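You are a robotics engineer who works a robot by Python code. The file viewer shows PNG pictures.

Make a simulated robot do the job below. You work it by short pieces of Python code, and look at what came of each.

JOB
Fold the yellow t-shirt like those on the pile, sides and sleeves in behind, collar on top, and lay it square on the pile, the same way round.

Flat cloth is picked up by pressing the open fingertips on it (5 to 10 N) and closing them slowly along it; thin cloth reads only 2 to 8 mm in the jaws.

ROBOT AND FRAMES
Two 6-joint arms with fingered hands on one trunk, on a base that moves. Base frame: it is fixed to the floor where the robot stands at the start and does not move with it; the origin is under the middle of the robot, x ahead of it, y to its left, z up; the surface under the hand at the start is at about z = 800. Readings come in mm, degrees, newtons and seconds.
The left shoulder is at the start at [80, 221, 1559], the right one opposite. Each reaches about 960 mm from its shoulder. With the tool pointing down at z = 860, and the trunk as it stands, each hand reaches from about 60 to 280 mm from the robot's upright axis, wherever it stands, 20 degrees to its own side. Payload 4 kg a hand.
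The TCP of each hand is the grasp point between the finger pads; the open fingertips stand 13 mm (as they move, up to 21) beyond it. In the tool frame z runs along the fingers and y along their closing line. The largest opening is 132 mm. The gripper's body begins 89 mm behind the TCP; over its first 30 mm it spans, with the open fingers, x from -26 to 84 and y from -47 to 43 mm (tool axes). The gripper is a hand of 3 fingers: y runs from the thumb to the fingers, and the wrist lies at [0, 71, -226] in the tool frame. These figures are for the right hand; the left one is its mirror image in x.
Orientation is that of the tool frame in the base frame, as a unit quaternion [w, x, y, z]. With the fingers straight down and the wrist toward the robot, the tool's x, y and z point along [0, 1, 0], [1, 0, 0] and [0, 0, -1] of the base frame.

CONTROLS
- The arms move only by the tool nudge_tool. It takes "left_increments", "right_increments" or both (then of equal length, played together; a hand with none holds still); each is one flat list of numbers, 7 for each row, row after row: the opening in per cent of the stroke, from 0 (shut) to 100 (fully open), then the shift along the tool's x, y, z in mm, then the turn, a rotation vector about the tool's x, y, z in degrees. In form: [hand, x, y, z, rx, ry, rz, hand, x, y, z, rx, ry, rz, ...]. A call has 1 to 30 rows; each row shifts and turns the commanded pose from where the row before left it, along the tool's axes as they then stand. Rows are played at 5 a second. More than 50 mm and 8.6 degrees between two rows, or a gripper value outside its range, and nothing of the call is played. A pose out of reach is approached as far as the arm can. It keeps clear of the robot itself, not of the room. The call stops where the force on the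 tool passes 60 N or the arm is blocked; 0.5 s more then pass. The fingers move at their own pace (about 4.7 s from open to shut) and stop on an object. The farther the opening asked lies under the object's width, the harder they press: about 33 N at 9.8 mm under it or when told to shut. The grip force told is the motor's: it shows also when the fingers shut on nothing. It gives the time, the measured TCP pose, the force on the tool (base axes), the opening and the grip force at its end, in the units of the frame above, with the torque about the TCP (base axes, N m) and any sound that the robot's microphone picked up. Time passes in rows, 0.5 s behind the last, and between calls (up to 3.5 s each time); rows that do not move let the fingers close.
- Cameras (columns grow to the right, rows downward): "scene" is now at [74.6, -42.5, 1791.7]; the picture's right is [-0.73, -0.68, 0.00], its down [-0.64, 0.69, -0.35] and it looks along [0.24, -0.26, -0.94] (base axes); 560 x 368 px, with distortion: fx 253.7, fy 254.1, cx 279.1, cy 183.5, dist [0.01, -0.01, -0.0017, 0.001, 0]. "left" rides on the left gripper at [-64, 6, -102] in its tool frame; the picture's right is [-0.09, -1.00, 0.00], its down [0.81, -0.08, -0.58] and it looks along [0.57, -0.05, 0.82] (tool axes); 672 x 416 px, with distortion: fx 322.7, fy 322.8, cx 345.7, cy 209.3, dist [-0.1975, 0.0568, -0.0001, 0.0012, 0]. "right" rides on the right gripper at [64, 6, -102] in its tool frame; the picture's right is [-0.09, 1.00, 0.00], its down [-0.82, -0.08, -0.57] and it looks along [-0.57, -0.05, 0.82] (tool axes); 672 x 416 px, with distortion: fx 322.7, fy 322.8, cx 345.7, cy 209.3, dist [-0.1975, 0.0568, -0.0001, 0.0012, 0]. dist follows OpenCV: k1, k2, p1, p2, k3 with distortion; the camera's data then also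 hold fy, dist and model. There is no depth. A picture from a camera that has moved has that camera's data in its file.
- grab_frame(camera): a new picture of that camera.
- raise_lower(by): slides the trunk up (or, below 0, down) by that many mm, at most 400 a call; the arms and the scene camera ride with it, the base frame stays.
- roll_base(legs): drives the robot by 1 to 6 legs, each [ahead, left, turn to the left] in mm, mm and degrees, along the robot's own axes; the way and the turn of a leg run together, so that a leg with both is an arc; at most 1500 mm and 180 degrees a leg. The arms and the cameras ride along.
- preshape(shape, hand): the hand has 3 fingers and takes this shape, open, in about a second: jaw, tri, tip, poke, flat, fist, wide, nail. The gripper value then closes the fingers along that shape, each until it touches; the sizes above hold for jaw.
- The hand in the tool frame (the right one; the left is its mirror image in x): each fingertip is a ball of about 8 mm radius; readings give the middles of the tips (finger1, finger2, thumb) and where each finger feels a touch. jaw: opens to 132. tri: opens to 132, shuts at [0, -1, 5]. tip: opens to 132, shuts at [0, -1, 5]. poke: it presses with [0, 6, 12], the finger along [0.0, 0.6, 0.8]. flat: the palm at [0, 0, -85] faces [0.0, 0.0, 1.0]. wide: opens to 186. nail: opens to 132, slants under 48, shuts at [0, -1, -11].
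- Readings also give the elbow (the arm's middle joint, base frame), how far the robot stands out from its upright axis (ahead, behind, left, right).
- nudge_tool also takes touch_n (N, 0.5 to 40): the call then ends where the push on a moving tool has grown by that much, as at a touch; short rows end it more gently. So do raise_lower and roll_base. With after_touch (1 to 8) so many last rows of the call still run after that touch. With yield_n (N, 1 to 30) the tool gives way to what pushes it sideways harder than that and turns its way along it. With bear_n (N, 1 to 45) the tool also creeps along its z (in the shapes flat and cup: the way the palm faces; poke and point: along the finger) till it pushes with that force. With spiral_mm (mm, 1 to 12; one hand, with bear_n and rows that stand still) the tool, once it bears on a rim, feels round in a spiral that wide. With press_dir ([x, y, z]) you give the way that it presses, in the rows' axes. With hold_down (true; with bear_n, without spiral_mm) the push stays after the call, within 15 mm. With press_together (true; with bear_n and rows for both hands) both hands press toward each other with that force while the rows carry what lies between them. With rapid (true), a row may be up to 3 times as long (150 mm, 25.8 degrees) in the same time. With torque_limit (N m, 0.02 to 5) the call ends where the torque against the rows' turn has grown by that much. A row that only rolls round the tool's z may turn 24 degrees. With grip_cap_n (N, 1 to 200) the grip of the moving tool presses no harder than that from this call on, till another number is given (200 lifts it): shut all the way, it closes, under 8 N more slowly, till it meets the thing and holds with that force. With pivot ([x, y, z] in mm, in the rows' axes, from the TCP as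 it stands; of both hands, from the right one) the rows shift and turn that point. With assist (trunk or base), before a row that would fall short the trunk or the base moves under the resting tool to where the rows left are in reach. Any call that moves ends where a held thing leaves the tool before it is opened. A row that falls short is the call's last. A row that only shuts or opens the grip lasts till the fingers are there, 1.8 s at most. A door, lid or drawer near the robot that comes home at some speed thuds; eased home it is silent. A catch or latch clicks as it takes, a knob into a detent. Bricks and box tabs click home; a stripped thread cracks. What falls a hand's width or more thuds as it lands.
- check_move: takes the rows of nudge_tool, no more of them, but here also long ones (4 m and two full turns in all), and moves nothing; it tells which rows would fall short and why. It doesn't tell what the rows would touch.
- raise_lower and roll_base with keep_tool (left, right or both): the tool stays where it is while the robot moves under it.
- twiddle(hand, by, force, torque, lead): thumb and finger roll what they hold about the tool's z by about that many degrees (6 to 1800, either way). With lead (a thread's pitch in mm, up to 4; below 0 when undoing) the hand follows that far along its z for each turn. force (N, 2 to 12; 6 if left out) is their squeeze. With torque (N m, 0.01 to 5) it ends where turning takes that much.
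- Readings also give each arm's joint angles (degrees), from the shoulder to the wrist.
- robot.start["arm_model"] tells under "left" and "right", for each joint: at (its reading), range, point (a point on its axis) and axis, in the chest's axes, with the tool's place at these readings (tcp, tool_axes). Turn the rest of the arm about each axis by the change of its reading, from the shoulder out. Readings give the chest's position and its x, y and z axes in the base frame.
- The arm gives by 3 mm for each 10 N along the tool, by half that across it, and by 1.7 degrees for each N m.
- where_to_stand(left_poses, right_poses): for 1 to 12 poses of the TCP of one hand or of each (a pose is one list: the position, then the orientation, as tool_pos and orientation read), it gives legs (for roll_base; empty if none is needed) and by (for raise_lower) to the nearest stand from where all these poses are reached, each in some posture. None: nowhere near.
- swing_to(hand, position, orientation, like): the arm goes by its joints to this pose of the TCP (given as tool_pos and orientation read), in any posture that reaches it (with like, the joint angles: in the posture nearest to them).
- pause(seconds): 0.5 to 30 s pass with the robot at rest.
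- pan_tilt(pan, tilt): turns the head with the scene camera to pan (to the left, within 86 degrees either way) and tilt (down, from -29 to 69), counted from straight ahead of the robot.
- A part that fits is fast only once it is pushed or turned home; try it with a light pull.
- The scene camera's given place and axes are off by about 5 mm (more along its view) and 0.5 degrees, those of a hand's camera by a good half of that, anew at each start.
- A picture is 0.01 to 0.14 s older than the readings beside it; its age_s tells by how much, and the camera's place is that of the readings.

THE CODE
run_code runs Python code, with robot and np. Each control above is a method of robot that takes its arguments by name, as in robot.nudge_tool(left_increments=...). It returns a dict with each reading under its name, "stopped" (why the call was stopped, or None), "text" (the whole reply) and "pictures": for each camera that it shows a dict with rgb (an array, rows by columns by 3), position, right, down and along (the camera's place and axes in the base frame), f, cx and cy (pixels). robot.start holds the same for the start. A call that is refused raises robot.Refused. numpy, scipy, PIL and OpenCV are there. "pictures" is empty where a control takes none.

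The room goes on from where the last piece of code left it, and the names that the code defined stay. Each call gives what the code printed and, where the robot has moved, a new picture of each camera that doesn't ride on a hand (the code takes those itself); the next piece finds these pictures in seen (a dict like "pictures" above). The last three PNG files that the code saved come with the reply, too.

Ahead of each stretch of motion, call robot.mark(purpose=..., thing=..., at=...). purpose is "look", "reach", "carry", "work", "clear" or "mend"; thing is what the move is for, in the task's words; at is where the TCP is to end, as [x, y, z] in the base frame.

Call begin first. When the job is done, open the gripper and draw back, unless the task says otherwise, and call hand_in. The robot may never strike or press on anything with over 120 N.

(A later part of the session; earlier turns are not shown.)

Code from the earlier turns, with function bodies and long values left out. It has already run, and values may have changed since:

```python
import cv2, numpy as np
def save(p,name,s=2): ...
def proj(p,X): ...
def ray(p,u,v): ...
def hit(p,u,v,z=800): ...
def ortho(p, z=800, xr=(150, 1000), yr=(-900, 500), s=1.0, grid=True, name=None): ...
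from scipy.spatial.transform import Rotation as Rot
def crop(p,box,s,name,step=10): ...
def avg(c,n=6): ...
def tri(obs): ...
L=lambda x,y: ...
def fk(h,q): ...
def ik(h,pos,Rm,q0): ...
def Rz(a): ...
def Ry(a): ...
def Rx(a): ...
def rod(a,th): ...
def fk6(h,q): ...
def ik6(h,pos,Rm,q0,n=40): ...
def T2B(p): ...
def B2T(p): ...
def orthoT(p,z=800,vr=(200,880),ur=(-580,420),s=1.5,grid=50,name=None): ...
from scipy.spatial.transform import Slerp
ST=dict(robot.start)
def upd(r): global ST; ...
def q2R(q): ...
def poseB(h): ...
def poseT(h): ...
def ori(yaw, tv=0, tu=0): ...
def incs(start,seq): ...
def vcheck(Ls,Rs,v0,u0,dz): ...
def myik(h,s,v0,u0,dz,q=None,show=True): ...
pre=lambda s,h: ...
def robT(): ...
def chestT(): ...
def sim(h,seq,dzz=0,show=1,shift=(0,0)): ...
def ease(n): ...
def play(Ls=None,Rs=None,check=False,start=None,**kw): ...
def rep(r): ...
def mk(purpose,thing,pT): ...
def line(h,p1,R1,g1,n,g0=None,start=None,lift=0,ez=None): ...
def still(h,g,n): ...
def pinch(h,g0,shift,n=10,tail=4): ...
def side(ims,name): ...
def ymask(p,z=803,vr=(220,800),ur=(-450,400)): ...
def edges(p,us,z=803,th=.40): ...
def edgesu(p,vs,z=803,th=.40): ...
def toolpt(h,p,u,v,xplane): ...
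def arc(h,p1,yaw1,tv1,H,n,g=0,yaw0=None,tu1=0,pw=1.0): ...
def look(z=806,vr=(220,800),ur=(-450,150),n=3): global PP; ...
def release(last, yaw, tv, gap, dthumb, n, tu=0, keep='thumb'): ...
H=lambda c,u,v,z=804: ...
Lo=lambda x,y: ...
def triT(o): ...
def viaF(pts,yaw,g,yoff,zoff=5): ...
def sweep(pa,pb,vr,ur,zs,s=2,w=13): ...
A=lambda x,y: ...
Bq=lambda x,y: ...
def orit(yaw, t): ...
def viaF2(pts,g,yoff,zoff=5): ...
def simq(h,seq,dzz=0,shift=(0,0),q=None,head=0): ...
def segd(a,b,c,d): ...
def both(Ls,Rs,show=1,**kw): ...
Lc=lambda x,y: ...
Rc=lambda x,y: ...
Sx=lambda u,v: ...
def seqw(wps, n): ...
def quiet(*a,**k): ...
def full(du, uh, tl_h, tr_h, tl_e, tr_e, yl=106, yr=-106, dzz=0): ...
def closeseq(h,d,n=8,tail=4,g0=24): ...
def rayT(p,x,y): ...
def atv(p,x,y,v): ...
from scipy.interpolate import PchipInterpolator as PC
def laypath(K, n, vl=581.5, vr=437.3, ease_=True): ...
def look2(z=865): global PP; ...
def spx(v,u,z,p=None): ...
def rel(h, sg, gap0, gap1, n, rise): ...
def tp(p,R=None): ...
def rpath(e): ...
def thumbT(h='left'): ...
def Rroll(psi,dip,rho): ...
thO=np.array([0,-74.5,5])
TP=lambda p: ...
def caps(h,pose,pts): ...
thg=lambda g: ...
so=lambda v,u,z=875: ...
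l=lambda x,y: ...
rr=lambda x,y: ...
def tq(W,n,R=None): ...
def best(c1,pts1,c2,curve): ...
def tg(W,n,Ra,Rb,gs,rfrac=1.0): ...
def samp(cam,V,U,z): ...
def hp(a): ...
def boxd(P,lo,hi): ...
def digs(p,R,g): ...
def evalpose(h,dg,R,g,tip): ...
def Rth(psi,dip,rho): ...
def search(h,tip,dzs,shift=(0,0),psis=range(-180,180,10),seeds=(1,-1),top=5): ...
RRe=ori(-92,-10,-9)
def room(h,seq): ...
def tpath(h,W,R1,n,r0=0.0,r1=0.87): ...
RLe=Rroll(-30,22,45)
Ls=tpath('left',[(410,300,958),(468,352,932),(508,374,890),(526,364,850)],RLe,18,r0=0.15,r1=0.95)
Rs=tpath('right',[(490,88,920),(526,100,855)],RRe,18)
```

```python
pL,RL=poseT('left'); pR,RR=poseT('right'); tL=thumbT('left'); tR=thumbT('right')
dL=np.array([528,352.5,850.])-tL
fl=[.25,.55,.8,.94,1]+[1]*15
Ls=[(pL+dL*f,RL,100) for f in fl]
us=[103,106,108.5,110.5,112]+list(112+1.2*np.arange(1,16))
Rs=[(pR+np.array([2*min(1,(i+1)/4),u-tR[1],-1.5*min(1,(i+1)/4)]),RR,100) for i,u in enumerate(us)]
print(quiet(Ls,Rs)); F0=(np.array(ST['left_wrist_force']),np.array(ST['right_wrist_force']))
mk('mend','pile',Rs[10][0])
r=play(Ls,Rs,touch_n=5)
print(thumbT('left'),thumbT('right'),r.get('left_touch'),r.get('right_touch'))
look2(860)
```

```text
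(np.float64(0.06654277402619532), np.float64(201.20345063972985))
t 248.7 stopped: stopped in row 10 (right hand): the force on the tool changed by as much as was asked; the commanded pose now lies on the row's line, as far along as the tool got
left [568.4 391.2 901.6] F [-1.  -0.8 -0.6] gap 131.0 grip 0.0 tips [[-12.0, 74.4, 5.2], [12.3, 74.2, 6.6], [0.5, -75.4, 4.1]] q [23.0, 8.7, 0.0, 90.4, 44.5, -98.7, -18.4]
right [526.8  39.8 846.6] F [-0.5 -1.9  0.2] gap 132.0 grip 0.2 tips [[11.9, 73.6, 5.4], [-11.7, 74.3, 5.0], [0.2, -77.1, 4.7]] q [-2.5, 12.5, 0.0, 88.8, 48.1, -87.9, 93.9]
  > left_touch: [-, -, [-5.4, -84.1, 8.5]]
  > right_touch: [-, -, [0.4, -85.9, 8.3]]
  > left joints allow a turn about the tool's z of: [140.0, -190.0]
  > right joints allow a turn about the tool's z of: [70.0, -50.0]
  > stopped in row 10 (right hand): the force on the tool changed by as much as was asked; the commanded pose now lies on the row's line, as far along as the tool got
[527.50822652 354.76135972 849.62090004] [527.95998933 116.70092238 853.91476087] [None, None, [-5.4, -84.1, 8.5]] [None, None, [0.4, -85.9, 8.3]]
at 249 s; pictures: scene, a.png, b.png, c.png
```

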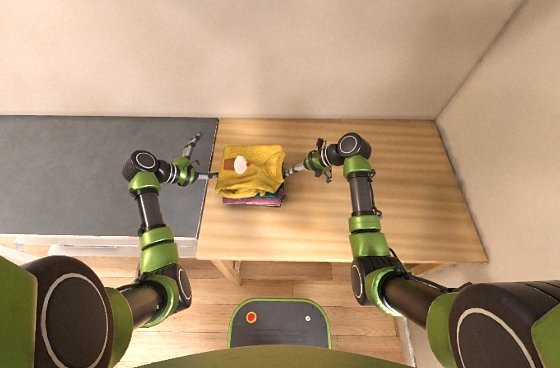

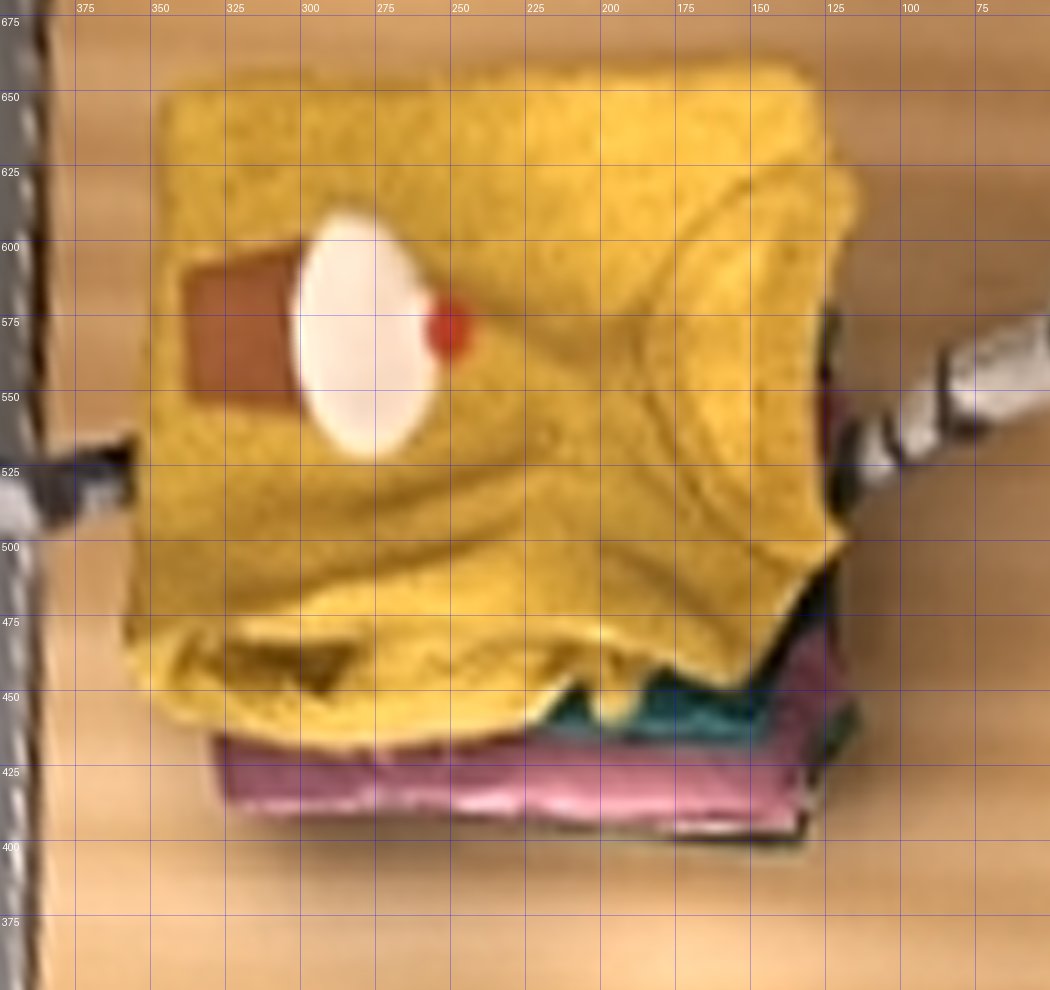

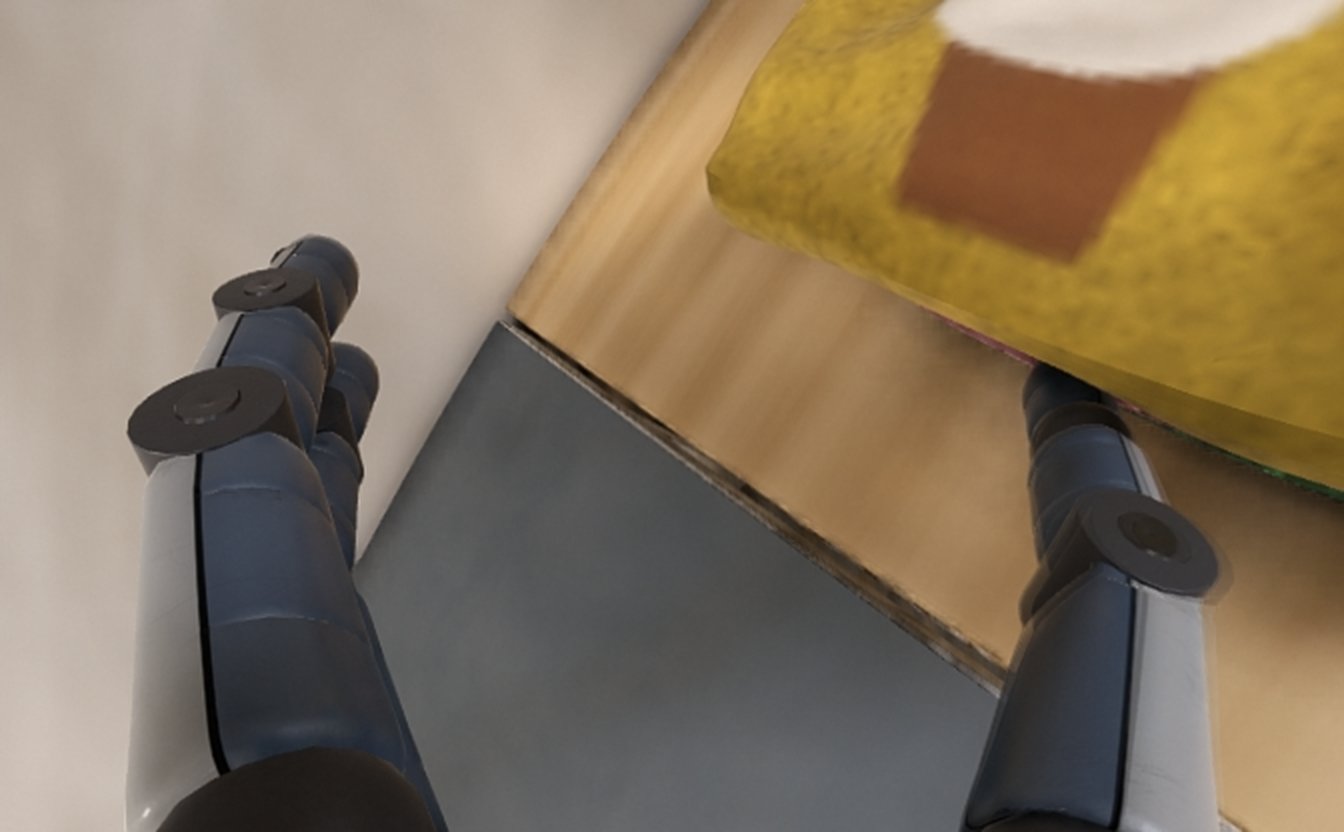

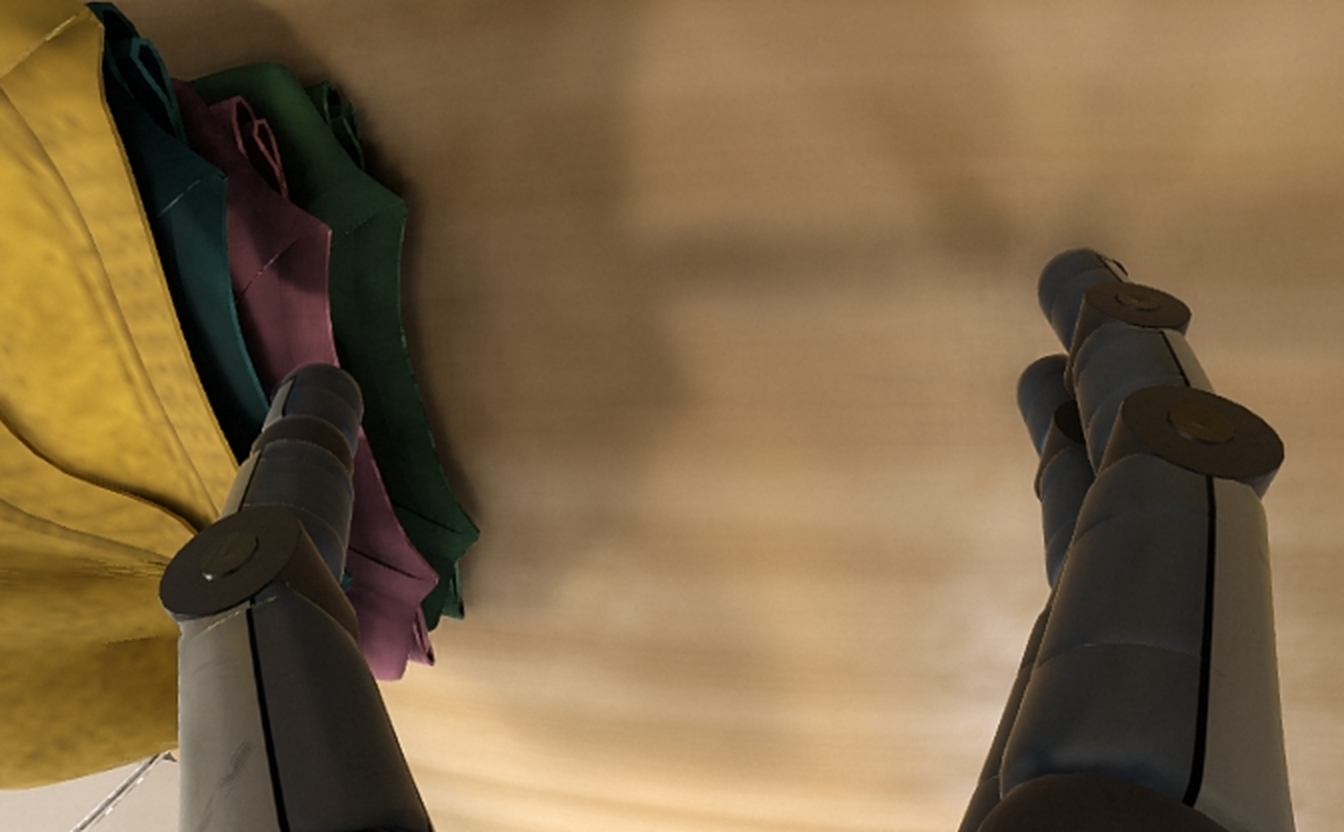

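```python
pL,RL=poseT('left'); pR,RR=poseT('right')
Ls=[(pL+np.array([0,-2.2,1.5])*f,RL,100) for f in (.35,.7,1,1,1)]
Rs=[(pR+np.array([0,1.0,-0.5])*f,RR,100) for f in (.35,.7,1,1,1)]
mk('mend','pile',Rs[-1][0])
r=play(Ls,Rs)
print(thumbT('left'),thumbT('right'))
```

```text
t 251.0 stopped: None
left [567.9 389.1 902.9] F [-1.2 -0.2 -0.8] gap 132.0 grip 0.1 tips [[-12.0, 74.4, 5.2], [12.3, 74.2, 6.6], [0.5, -75.4, 4.1]] q [22.7, 8.5, 0.0, 90.8, 44.4, -98.7, -18.0]
right [526.7  39.9 846.4] F [-0.4 -2.2  1.1] gap 131.0 grip 0.2 tips [[11.9, 73.6, 5.4], [-11.7, 74.3, 5.0], [-0.9, -74.5, 4.3]] q [-2.4, 12.5, 0.0, 88.7, 48.3, -87.9, 93.8]
  > left_mean force: [-1.03, 0.71, -0.83]
  > left_touch: [-, -, [-5.1, -83.7, 9.2]]
  > right_mean force: [-1.18, -2.21, 1.37]
  > right_touch: [-, -, [-0.2, -82.6, 10.0]]
  > left joints allow a turn about the tool's z of: [140.0, -190.0]
  > right joints allow a turn about the tool's z of: [70.0, -50.0]
[526.88340626 352.74365361 850.89415941] [526.66379699 114.1566001  853.68536337]
at 251 s; pictures: scene
```

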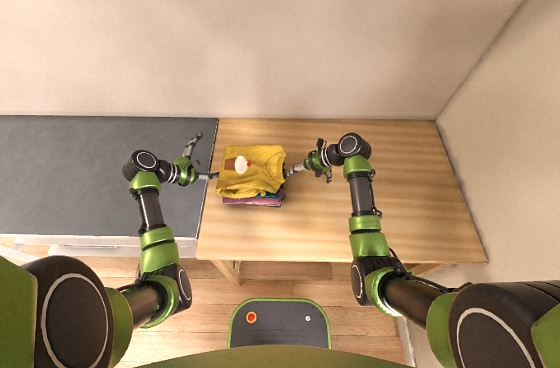

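```python
pL,RL=poseT('left'); pR,RR=poseT('right')
sq=[.35,.7,.9,1]+[1]*10; sl_=[0,0,0,0]+list(ease(8))+[1,1]
Ls=[(pL+np.array([-15.5*s,-2.5*a,0]),RL,100) for a,s in zip(sq,sl_)]
Rs=[(pR+np.array([-15.5*s,2.5*a,0]),RR,100) for a,s in zip(sq,sl_)]
print(quiet(Ls,Rs))
mk('mend','pile',Rs[-1][0])
r=play(Ls,Rs)
print(thumbT('left'),thumbT('right'))
look2(860)
```

```text
(np.float64(0.052696351237249146), np.float64(211.85433865225104))
t 255.2 stopped: None
left [552.3 385.7 903.7] F [-1.   0.8  0.4] gap 132.0 grip 0.0 tips [[-12.0, 74.4, 5.2], [12.3, 74.2, 6.6], [0.1, -74.9, 5.3]] q [23.1, 6.2, 0.0, 93.9, 44.6, -99.5, -17.7]
right [511.5  43.  847.2] F [-0.5 -2.2  0.6] gap 132.0 grip 0.1 tips [[11.9, 73.6, 5.4], [-11.7, 74.3, 5.0], [-0.2, -74.1, 4.6]] q [-2.9, 10.2, 0.0, 91.8, 48.1, -88.1, 94.7]
  > left_mean force: [-1.13, -1.13, -0.24]
  > left_touch: [-, -, [-2.9, -82.3, 10.3]]
  > right_mean force: [-0.44, -0.81, 0.24]
  > right_touch: [-, -, [0.7, -80.9, 8.3]]
  > left joints allow a turn about the tool's z of: [140.0, -190.0]
  > right joints allow a turn about the tool's z of: [70.0, -40.0]
[512.57092537 348.58195076 851.90271412] [512.12278181 116.96702623 854.09260453]
at 255 s; pictures: scene, a.png, b.png, c.png
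```

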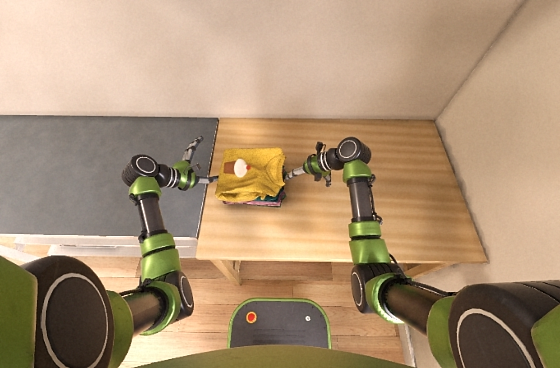

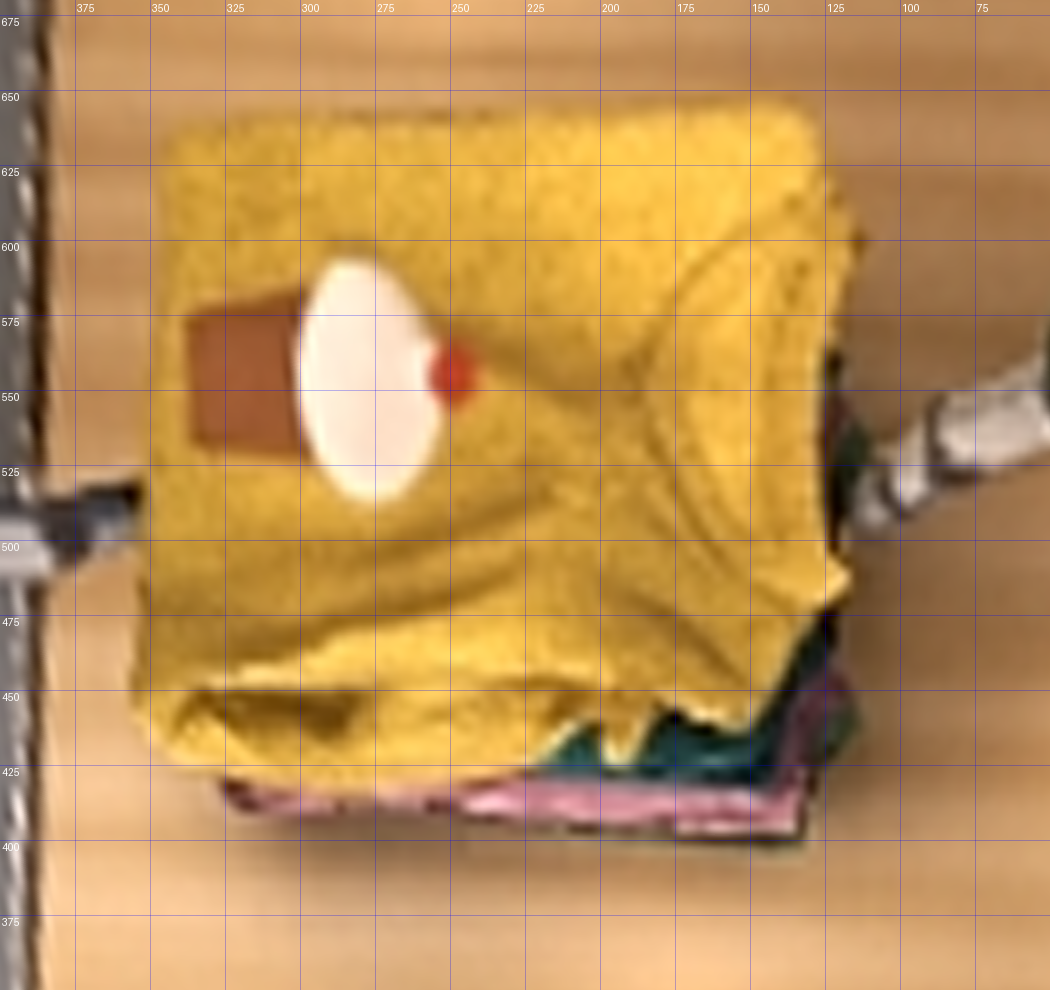

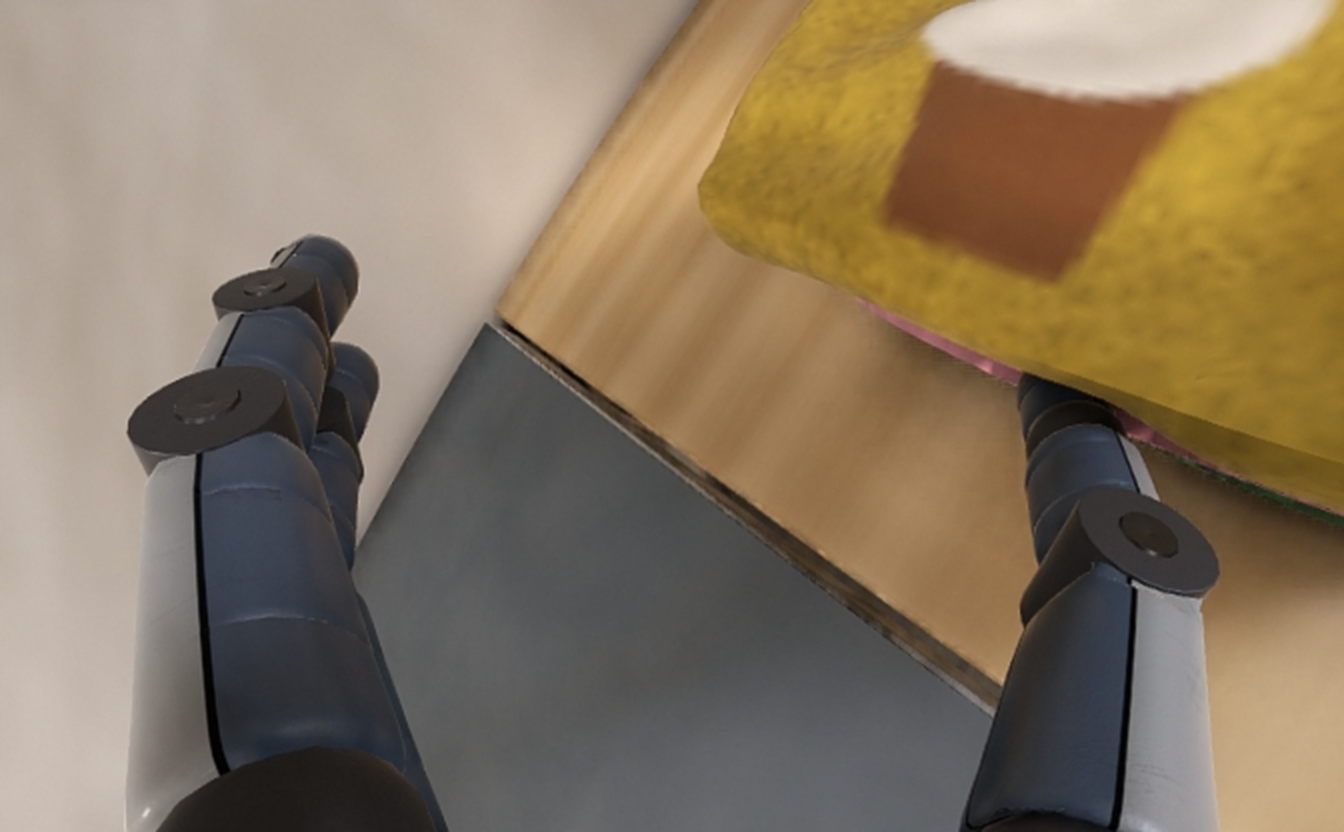

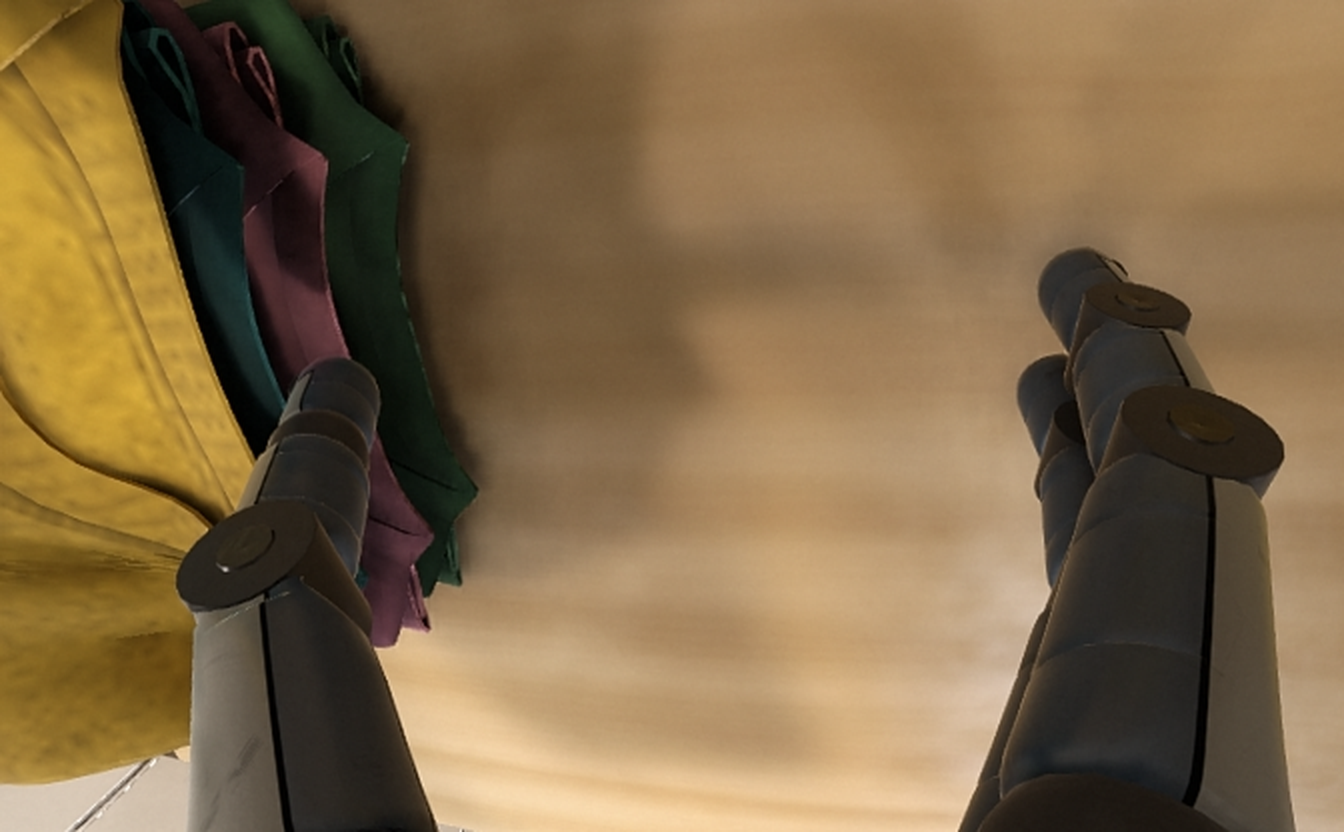

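```python
pL,RL=poseT('left'); pR,RR=poseT('right')
Ls=tpath('left',[(510,362,851),(503,380,858),(485,398,900),(450,405,985)],RL,14)
Rs=tpath('right',[(511,103,854),(508,86,862),(495,66,905),(465,45,990)],RR,14)
w,c=quiet(Ls,Rs); print(w,c,[a[0][0] for a in room('left',Ls)],[a[0][0] for a in room('right',Rs)])
ck=play(Ls,Rs,check=True)
if w<1 and c>3 and 'every row is in reach' in ck['text']:
    mk('clear','pile',Rs[-1][0])
    r=play(Ls,Rs)
look2(875)
```

```text
39.82007477041154 223.22335804343334 [np.float64(-2.2), np.float64(2.9), np.float64(10.3), np.float64(18.6), np.float64(26.0), np.float64(32.3), np.float64(36.4), np.float64(43.6), np.float64(53.5), np.float64(63.8), np.float64(73.0), np.float64(80.7), np.float64(86.8), np.float64(92.1)] [np.float64(-3.3), np.float64(4.2), np.float64(13.8), np.float64(23.2), np.float64(30.7), np.float64(37.2), np.float64(44.4), np.float64(55.0), np.float64(67.1), np.float64(78.5), np.float64(88.3), np.float64(96.1), np.float64(102.2), np.float64(107.5)]
left hand would fall short: row 10, 11, 12, 14 (row 10: joint 5 at its end (1 is at the shoulder); short by 14.0 mm and 0.0 degrees; the last pose is in reach with the trunk moved by 100.0 mm; with assist the robot looks for a place from which the rows are in reach)
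left fingertips at the last pose, as now bent (base frame): [[638.0, 309.0, 1091.0], [646.0, 325.0, 1075.0], [540.0, 273.0, 984.0]]
right fingertips at the last pose, as now bent (base frame): [[433.0, -224.0, 968.0], [410.0, -217.0, 964.0], [460.0, -79.0, 989.0]]
at 255 s; pictures: scene, a.png, b.png, c.png
```

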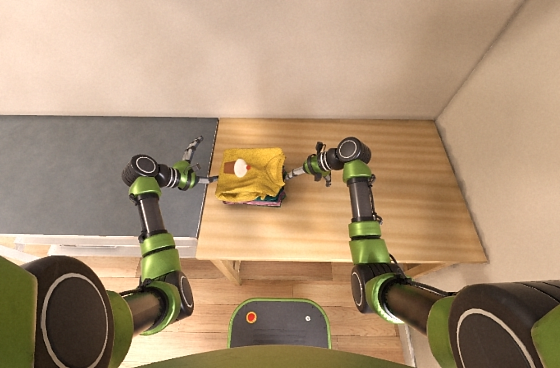

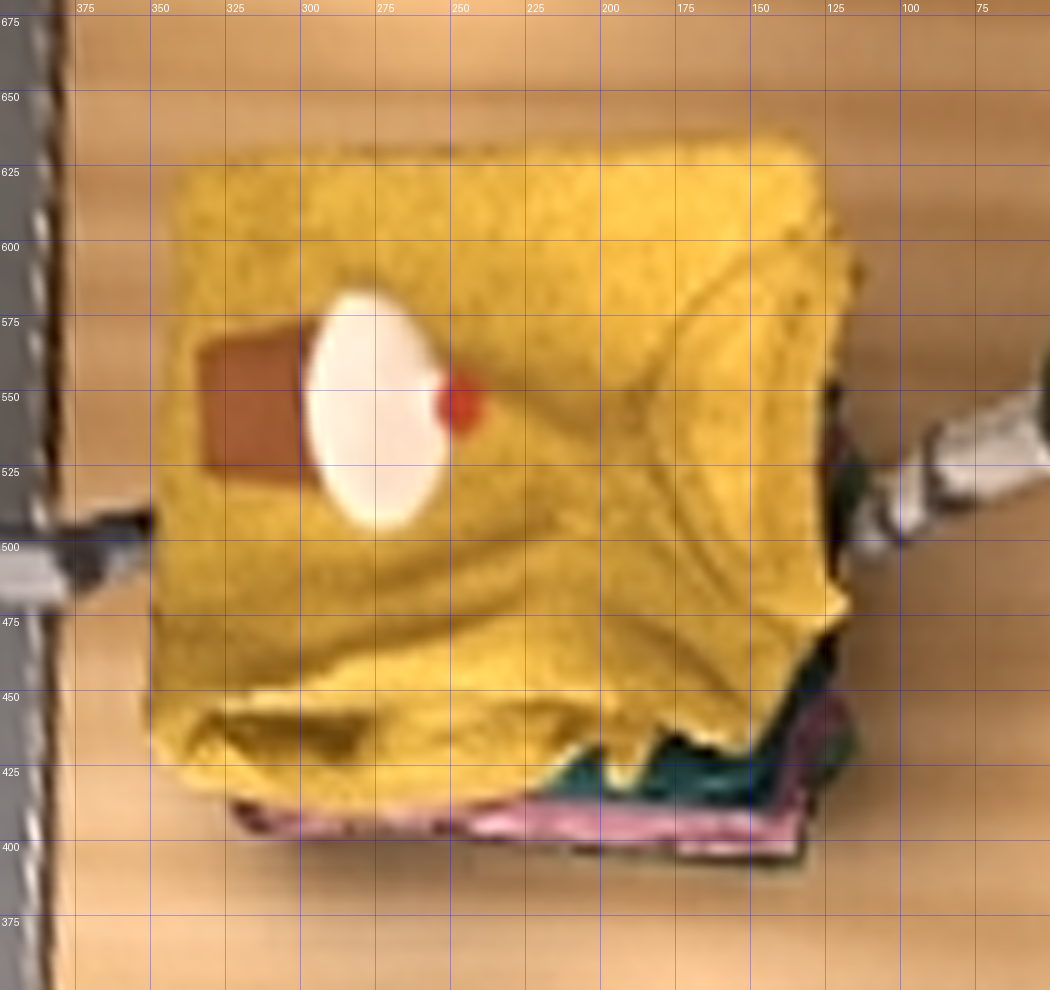

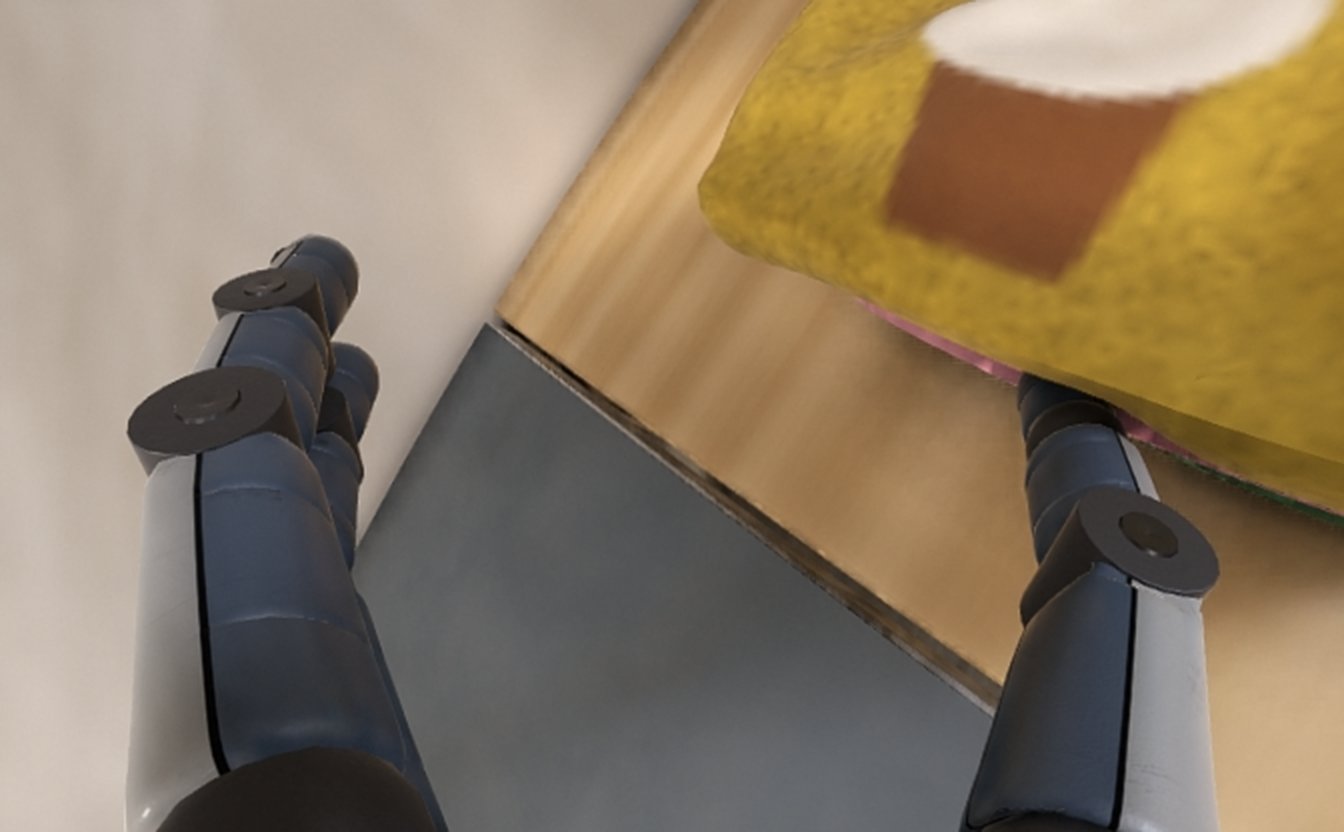

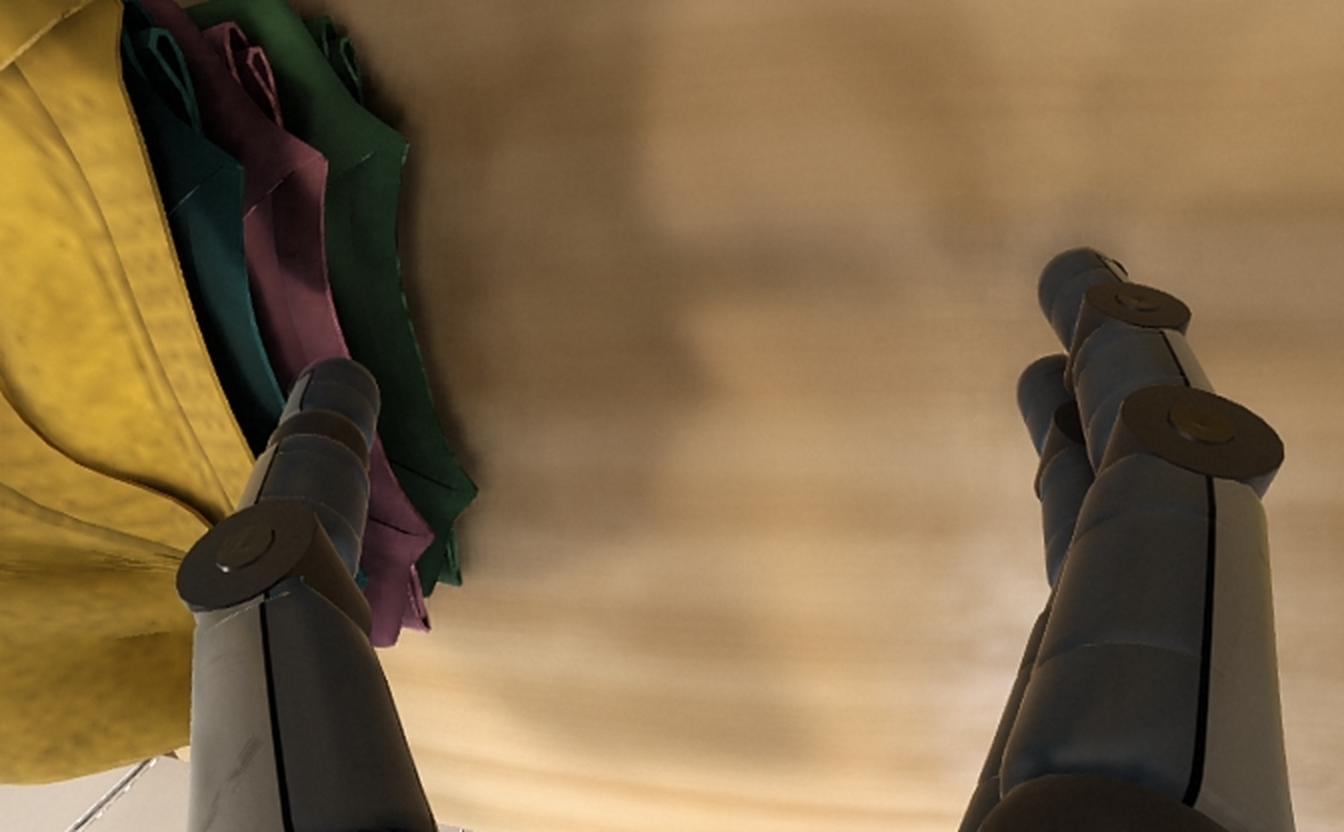

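```python
Ls=tpath('left',[(510,362,851),(503,381,858),(485,400,900),(455,412,985)],Rroll(-5,18,45),15,r0=0.2,r1=1.0)
Rs=tpath('right',[(511,103,854),(508,86,862),(495,66,905),(465,40,990)],RR,15)
w,c=quiet(Ls,Rs); print(w,c,[float(a[0][0]) for a in room('left',Ls)], simq('left',Ls)[-1][0].round(0), simq('right',Rs)[-1][0].round(0))
ck=play(Ls,Rs,check=True)
if w<1 and c>3 and 'every row is in reach' in ck['text']:
    mk('clear','pile',Rs[-1][0])
    r=play(Ls,Rs)
    r=upd(robot.pause(seconds=2))
    look2(875)
```

```text
0.19640597654085734 222.34255323489262 [-2.6, 2.1, 8.7, 17.1, 24.2, 30.8, 36.0, 41.6, 50.5, 60.5, 70.2, 78.6, 85.5, 91.1, 96.0] [  34.   -6.  128.   48. -102.    7.] [   8.   11.  115.   55. -111.  107.]
every row is in reach
left fingertips at the last pose, as now bent (base frame): [[612.0, 358.0, 1092.0], [614.0, 375.0, 1076.0], [546.0, 278.0, 984.0]]
right fingertips at the last pose, as now bent (base frame): [[432.0, -229.0, 968.0], [409.0, -222.0, 964.0], [459.0, -84.0, 989.0]]
t 258.7 stopped: None
left [ 470.9  462.8 1035.8] F [-0.1 -1.2 -1.2] gap 131.8 grip 0.1 tips [[-12.0, 74.4, 5.2], [12.3, 74.2, 6.6], [-0.2, -76.7, 4.4]] q [34.6, -6.7, 0.0, 128.2, 48.0, -102.1, 6.4]
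right [464.2 -35.1 982.2] F [-0.3 -0.1 -0.3] gap 132.0 grip 0.0 tips [[11.9, 73.6, 5.4], [-11.7, 74.3, 5.0], [0.7, -75.0, 4.1]] q [7.8, 10.0, 0.0, 115.9, 54.6, -110.7, 107.2]
  > left joints allow a turn about the tool's z of: [160.0, -160.0]
  > right joints allow a turn about the tool's z of: [70.0, 0.0]
at 261 s; pictures: scene, a.png, b.png, c.png
```

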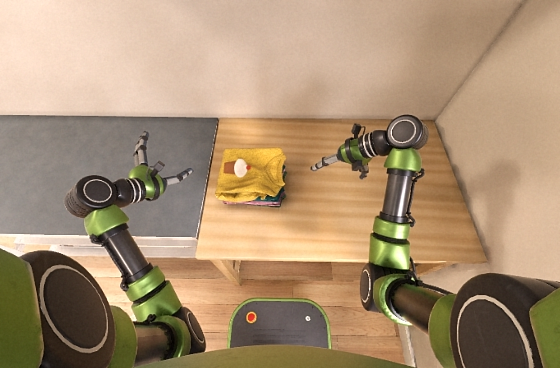

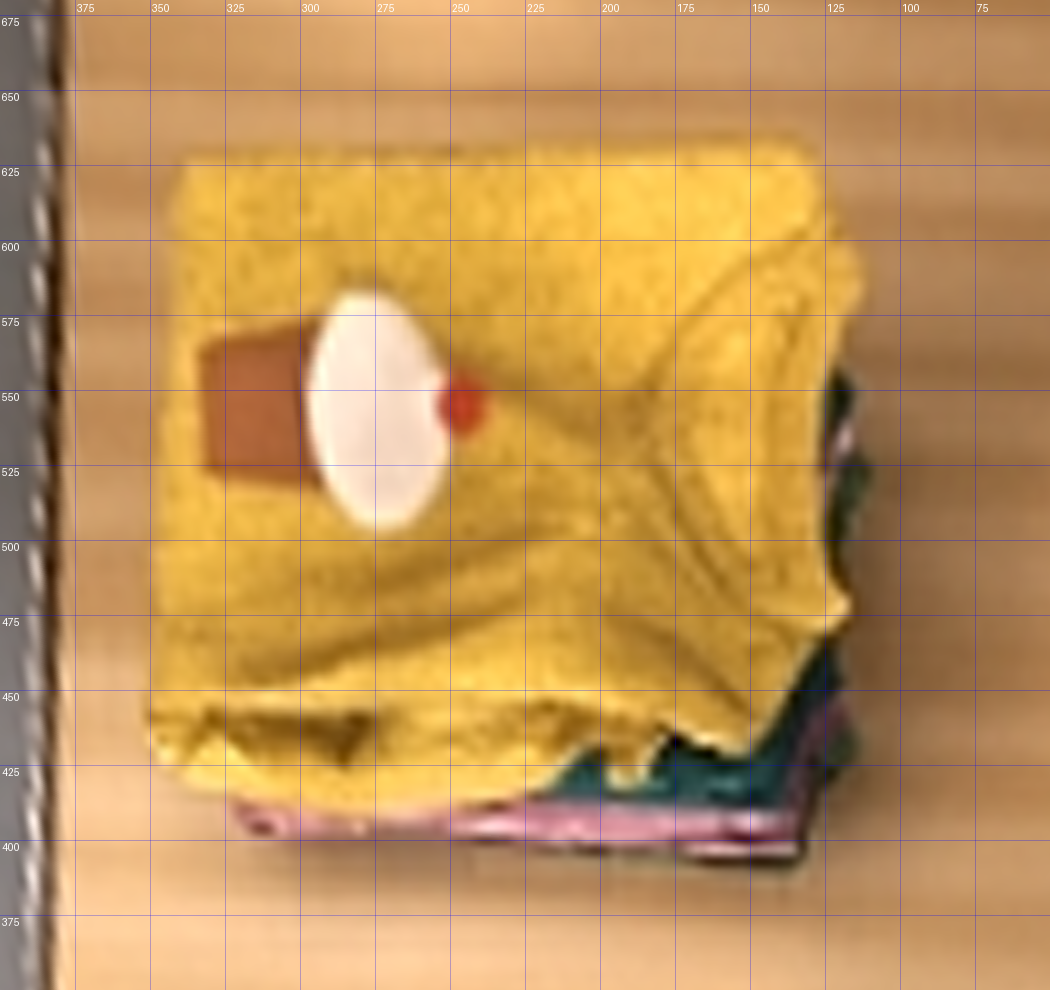

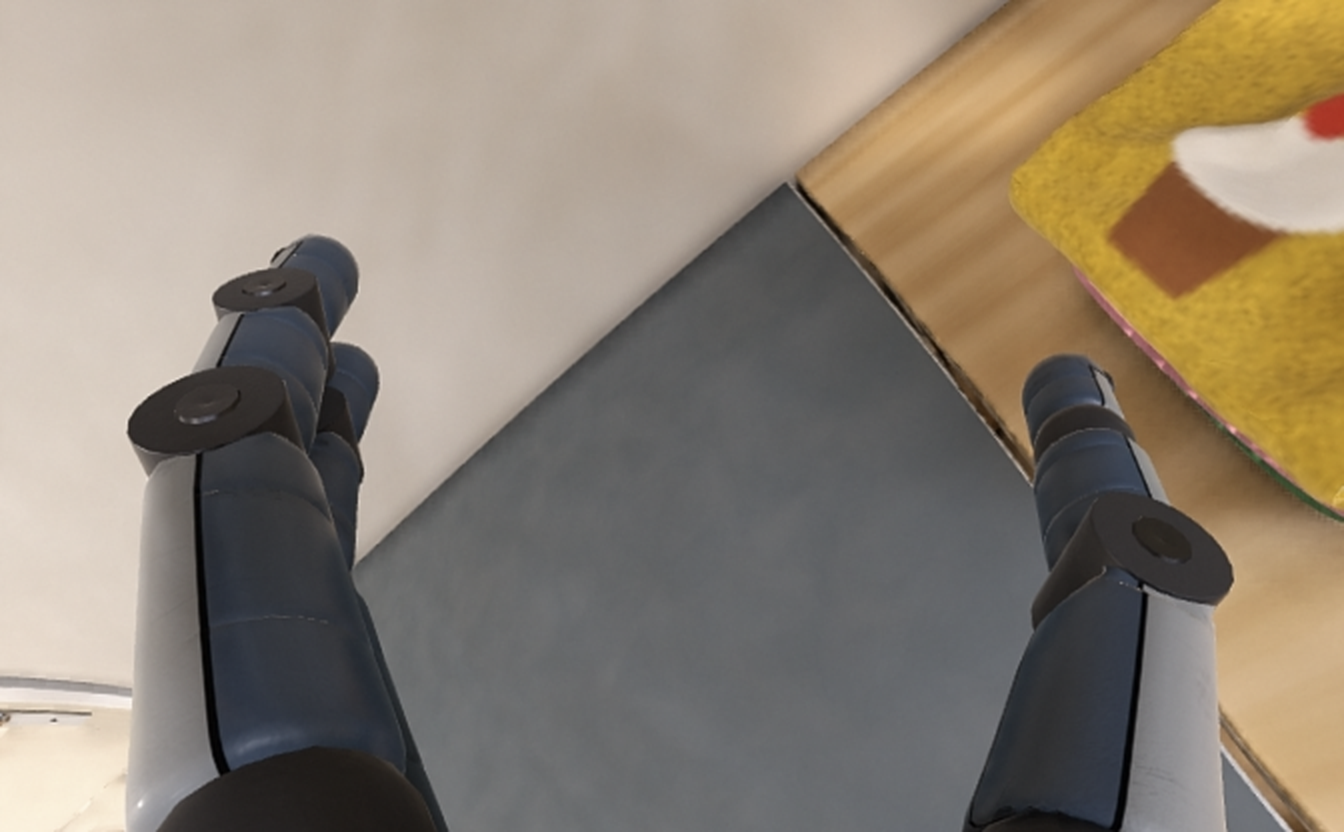

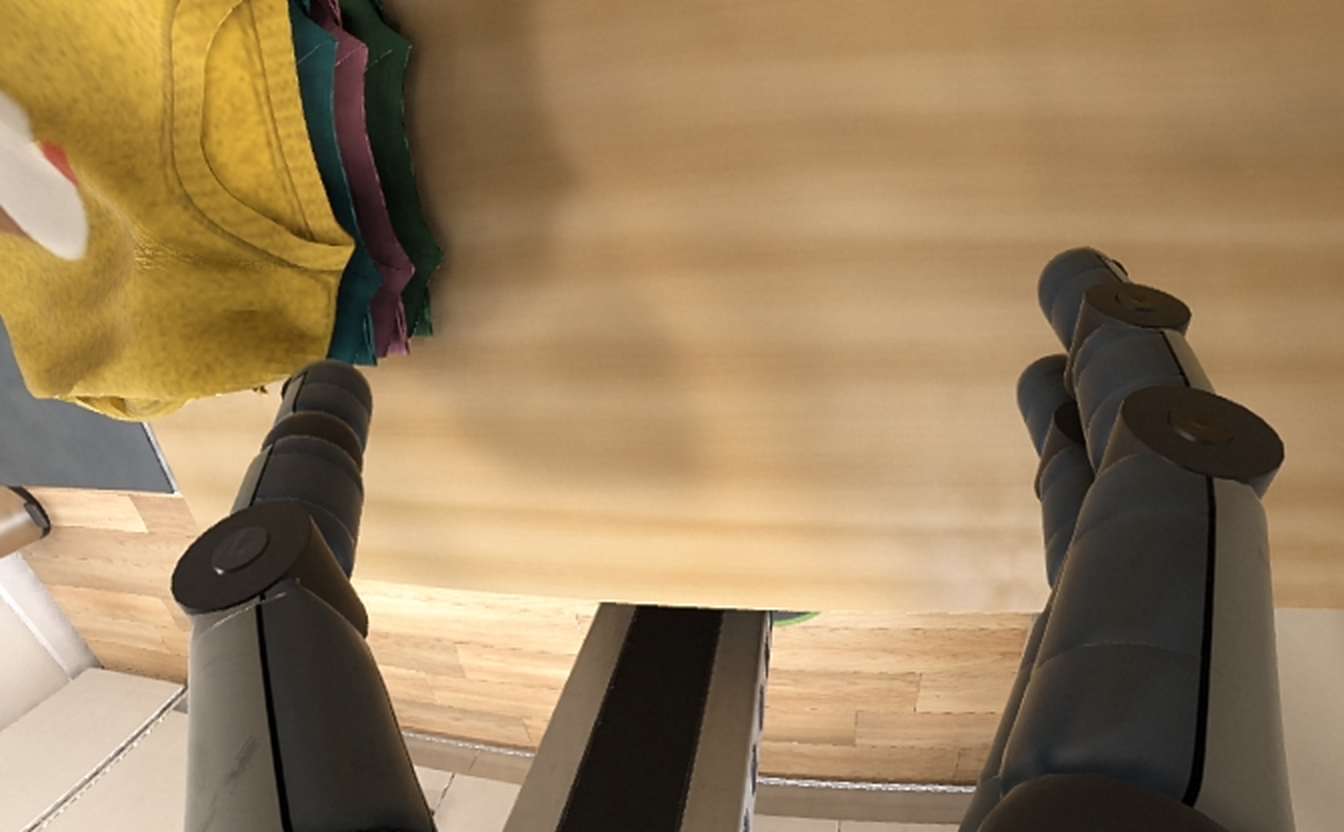

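Request:
hand_in()

```text
Handed in.
```

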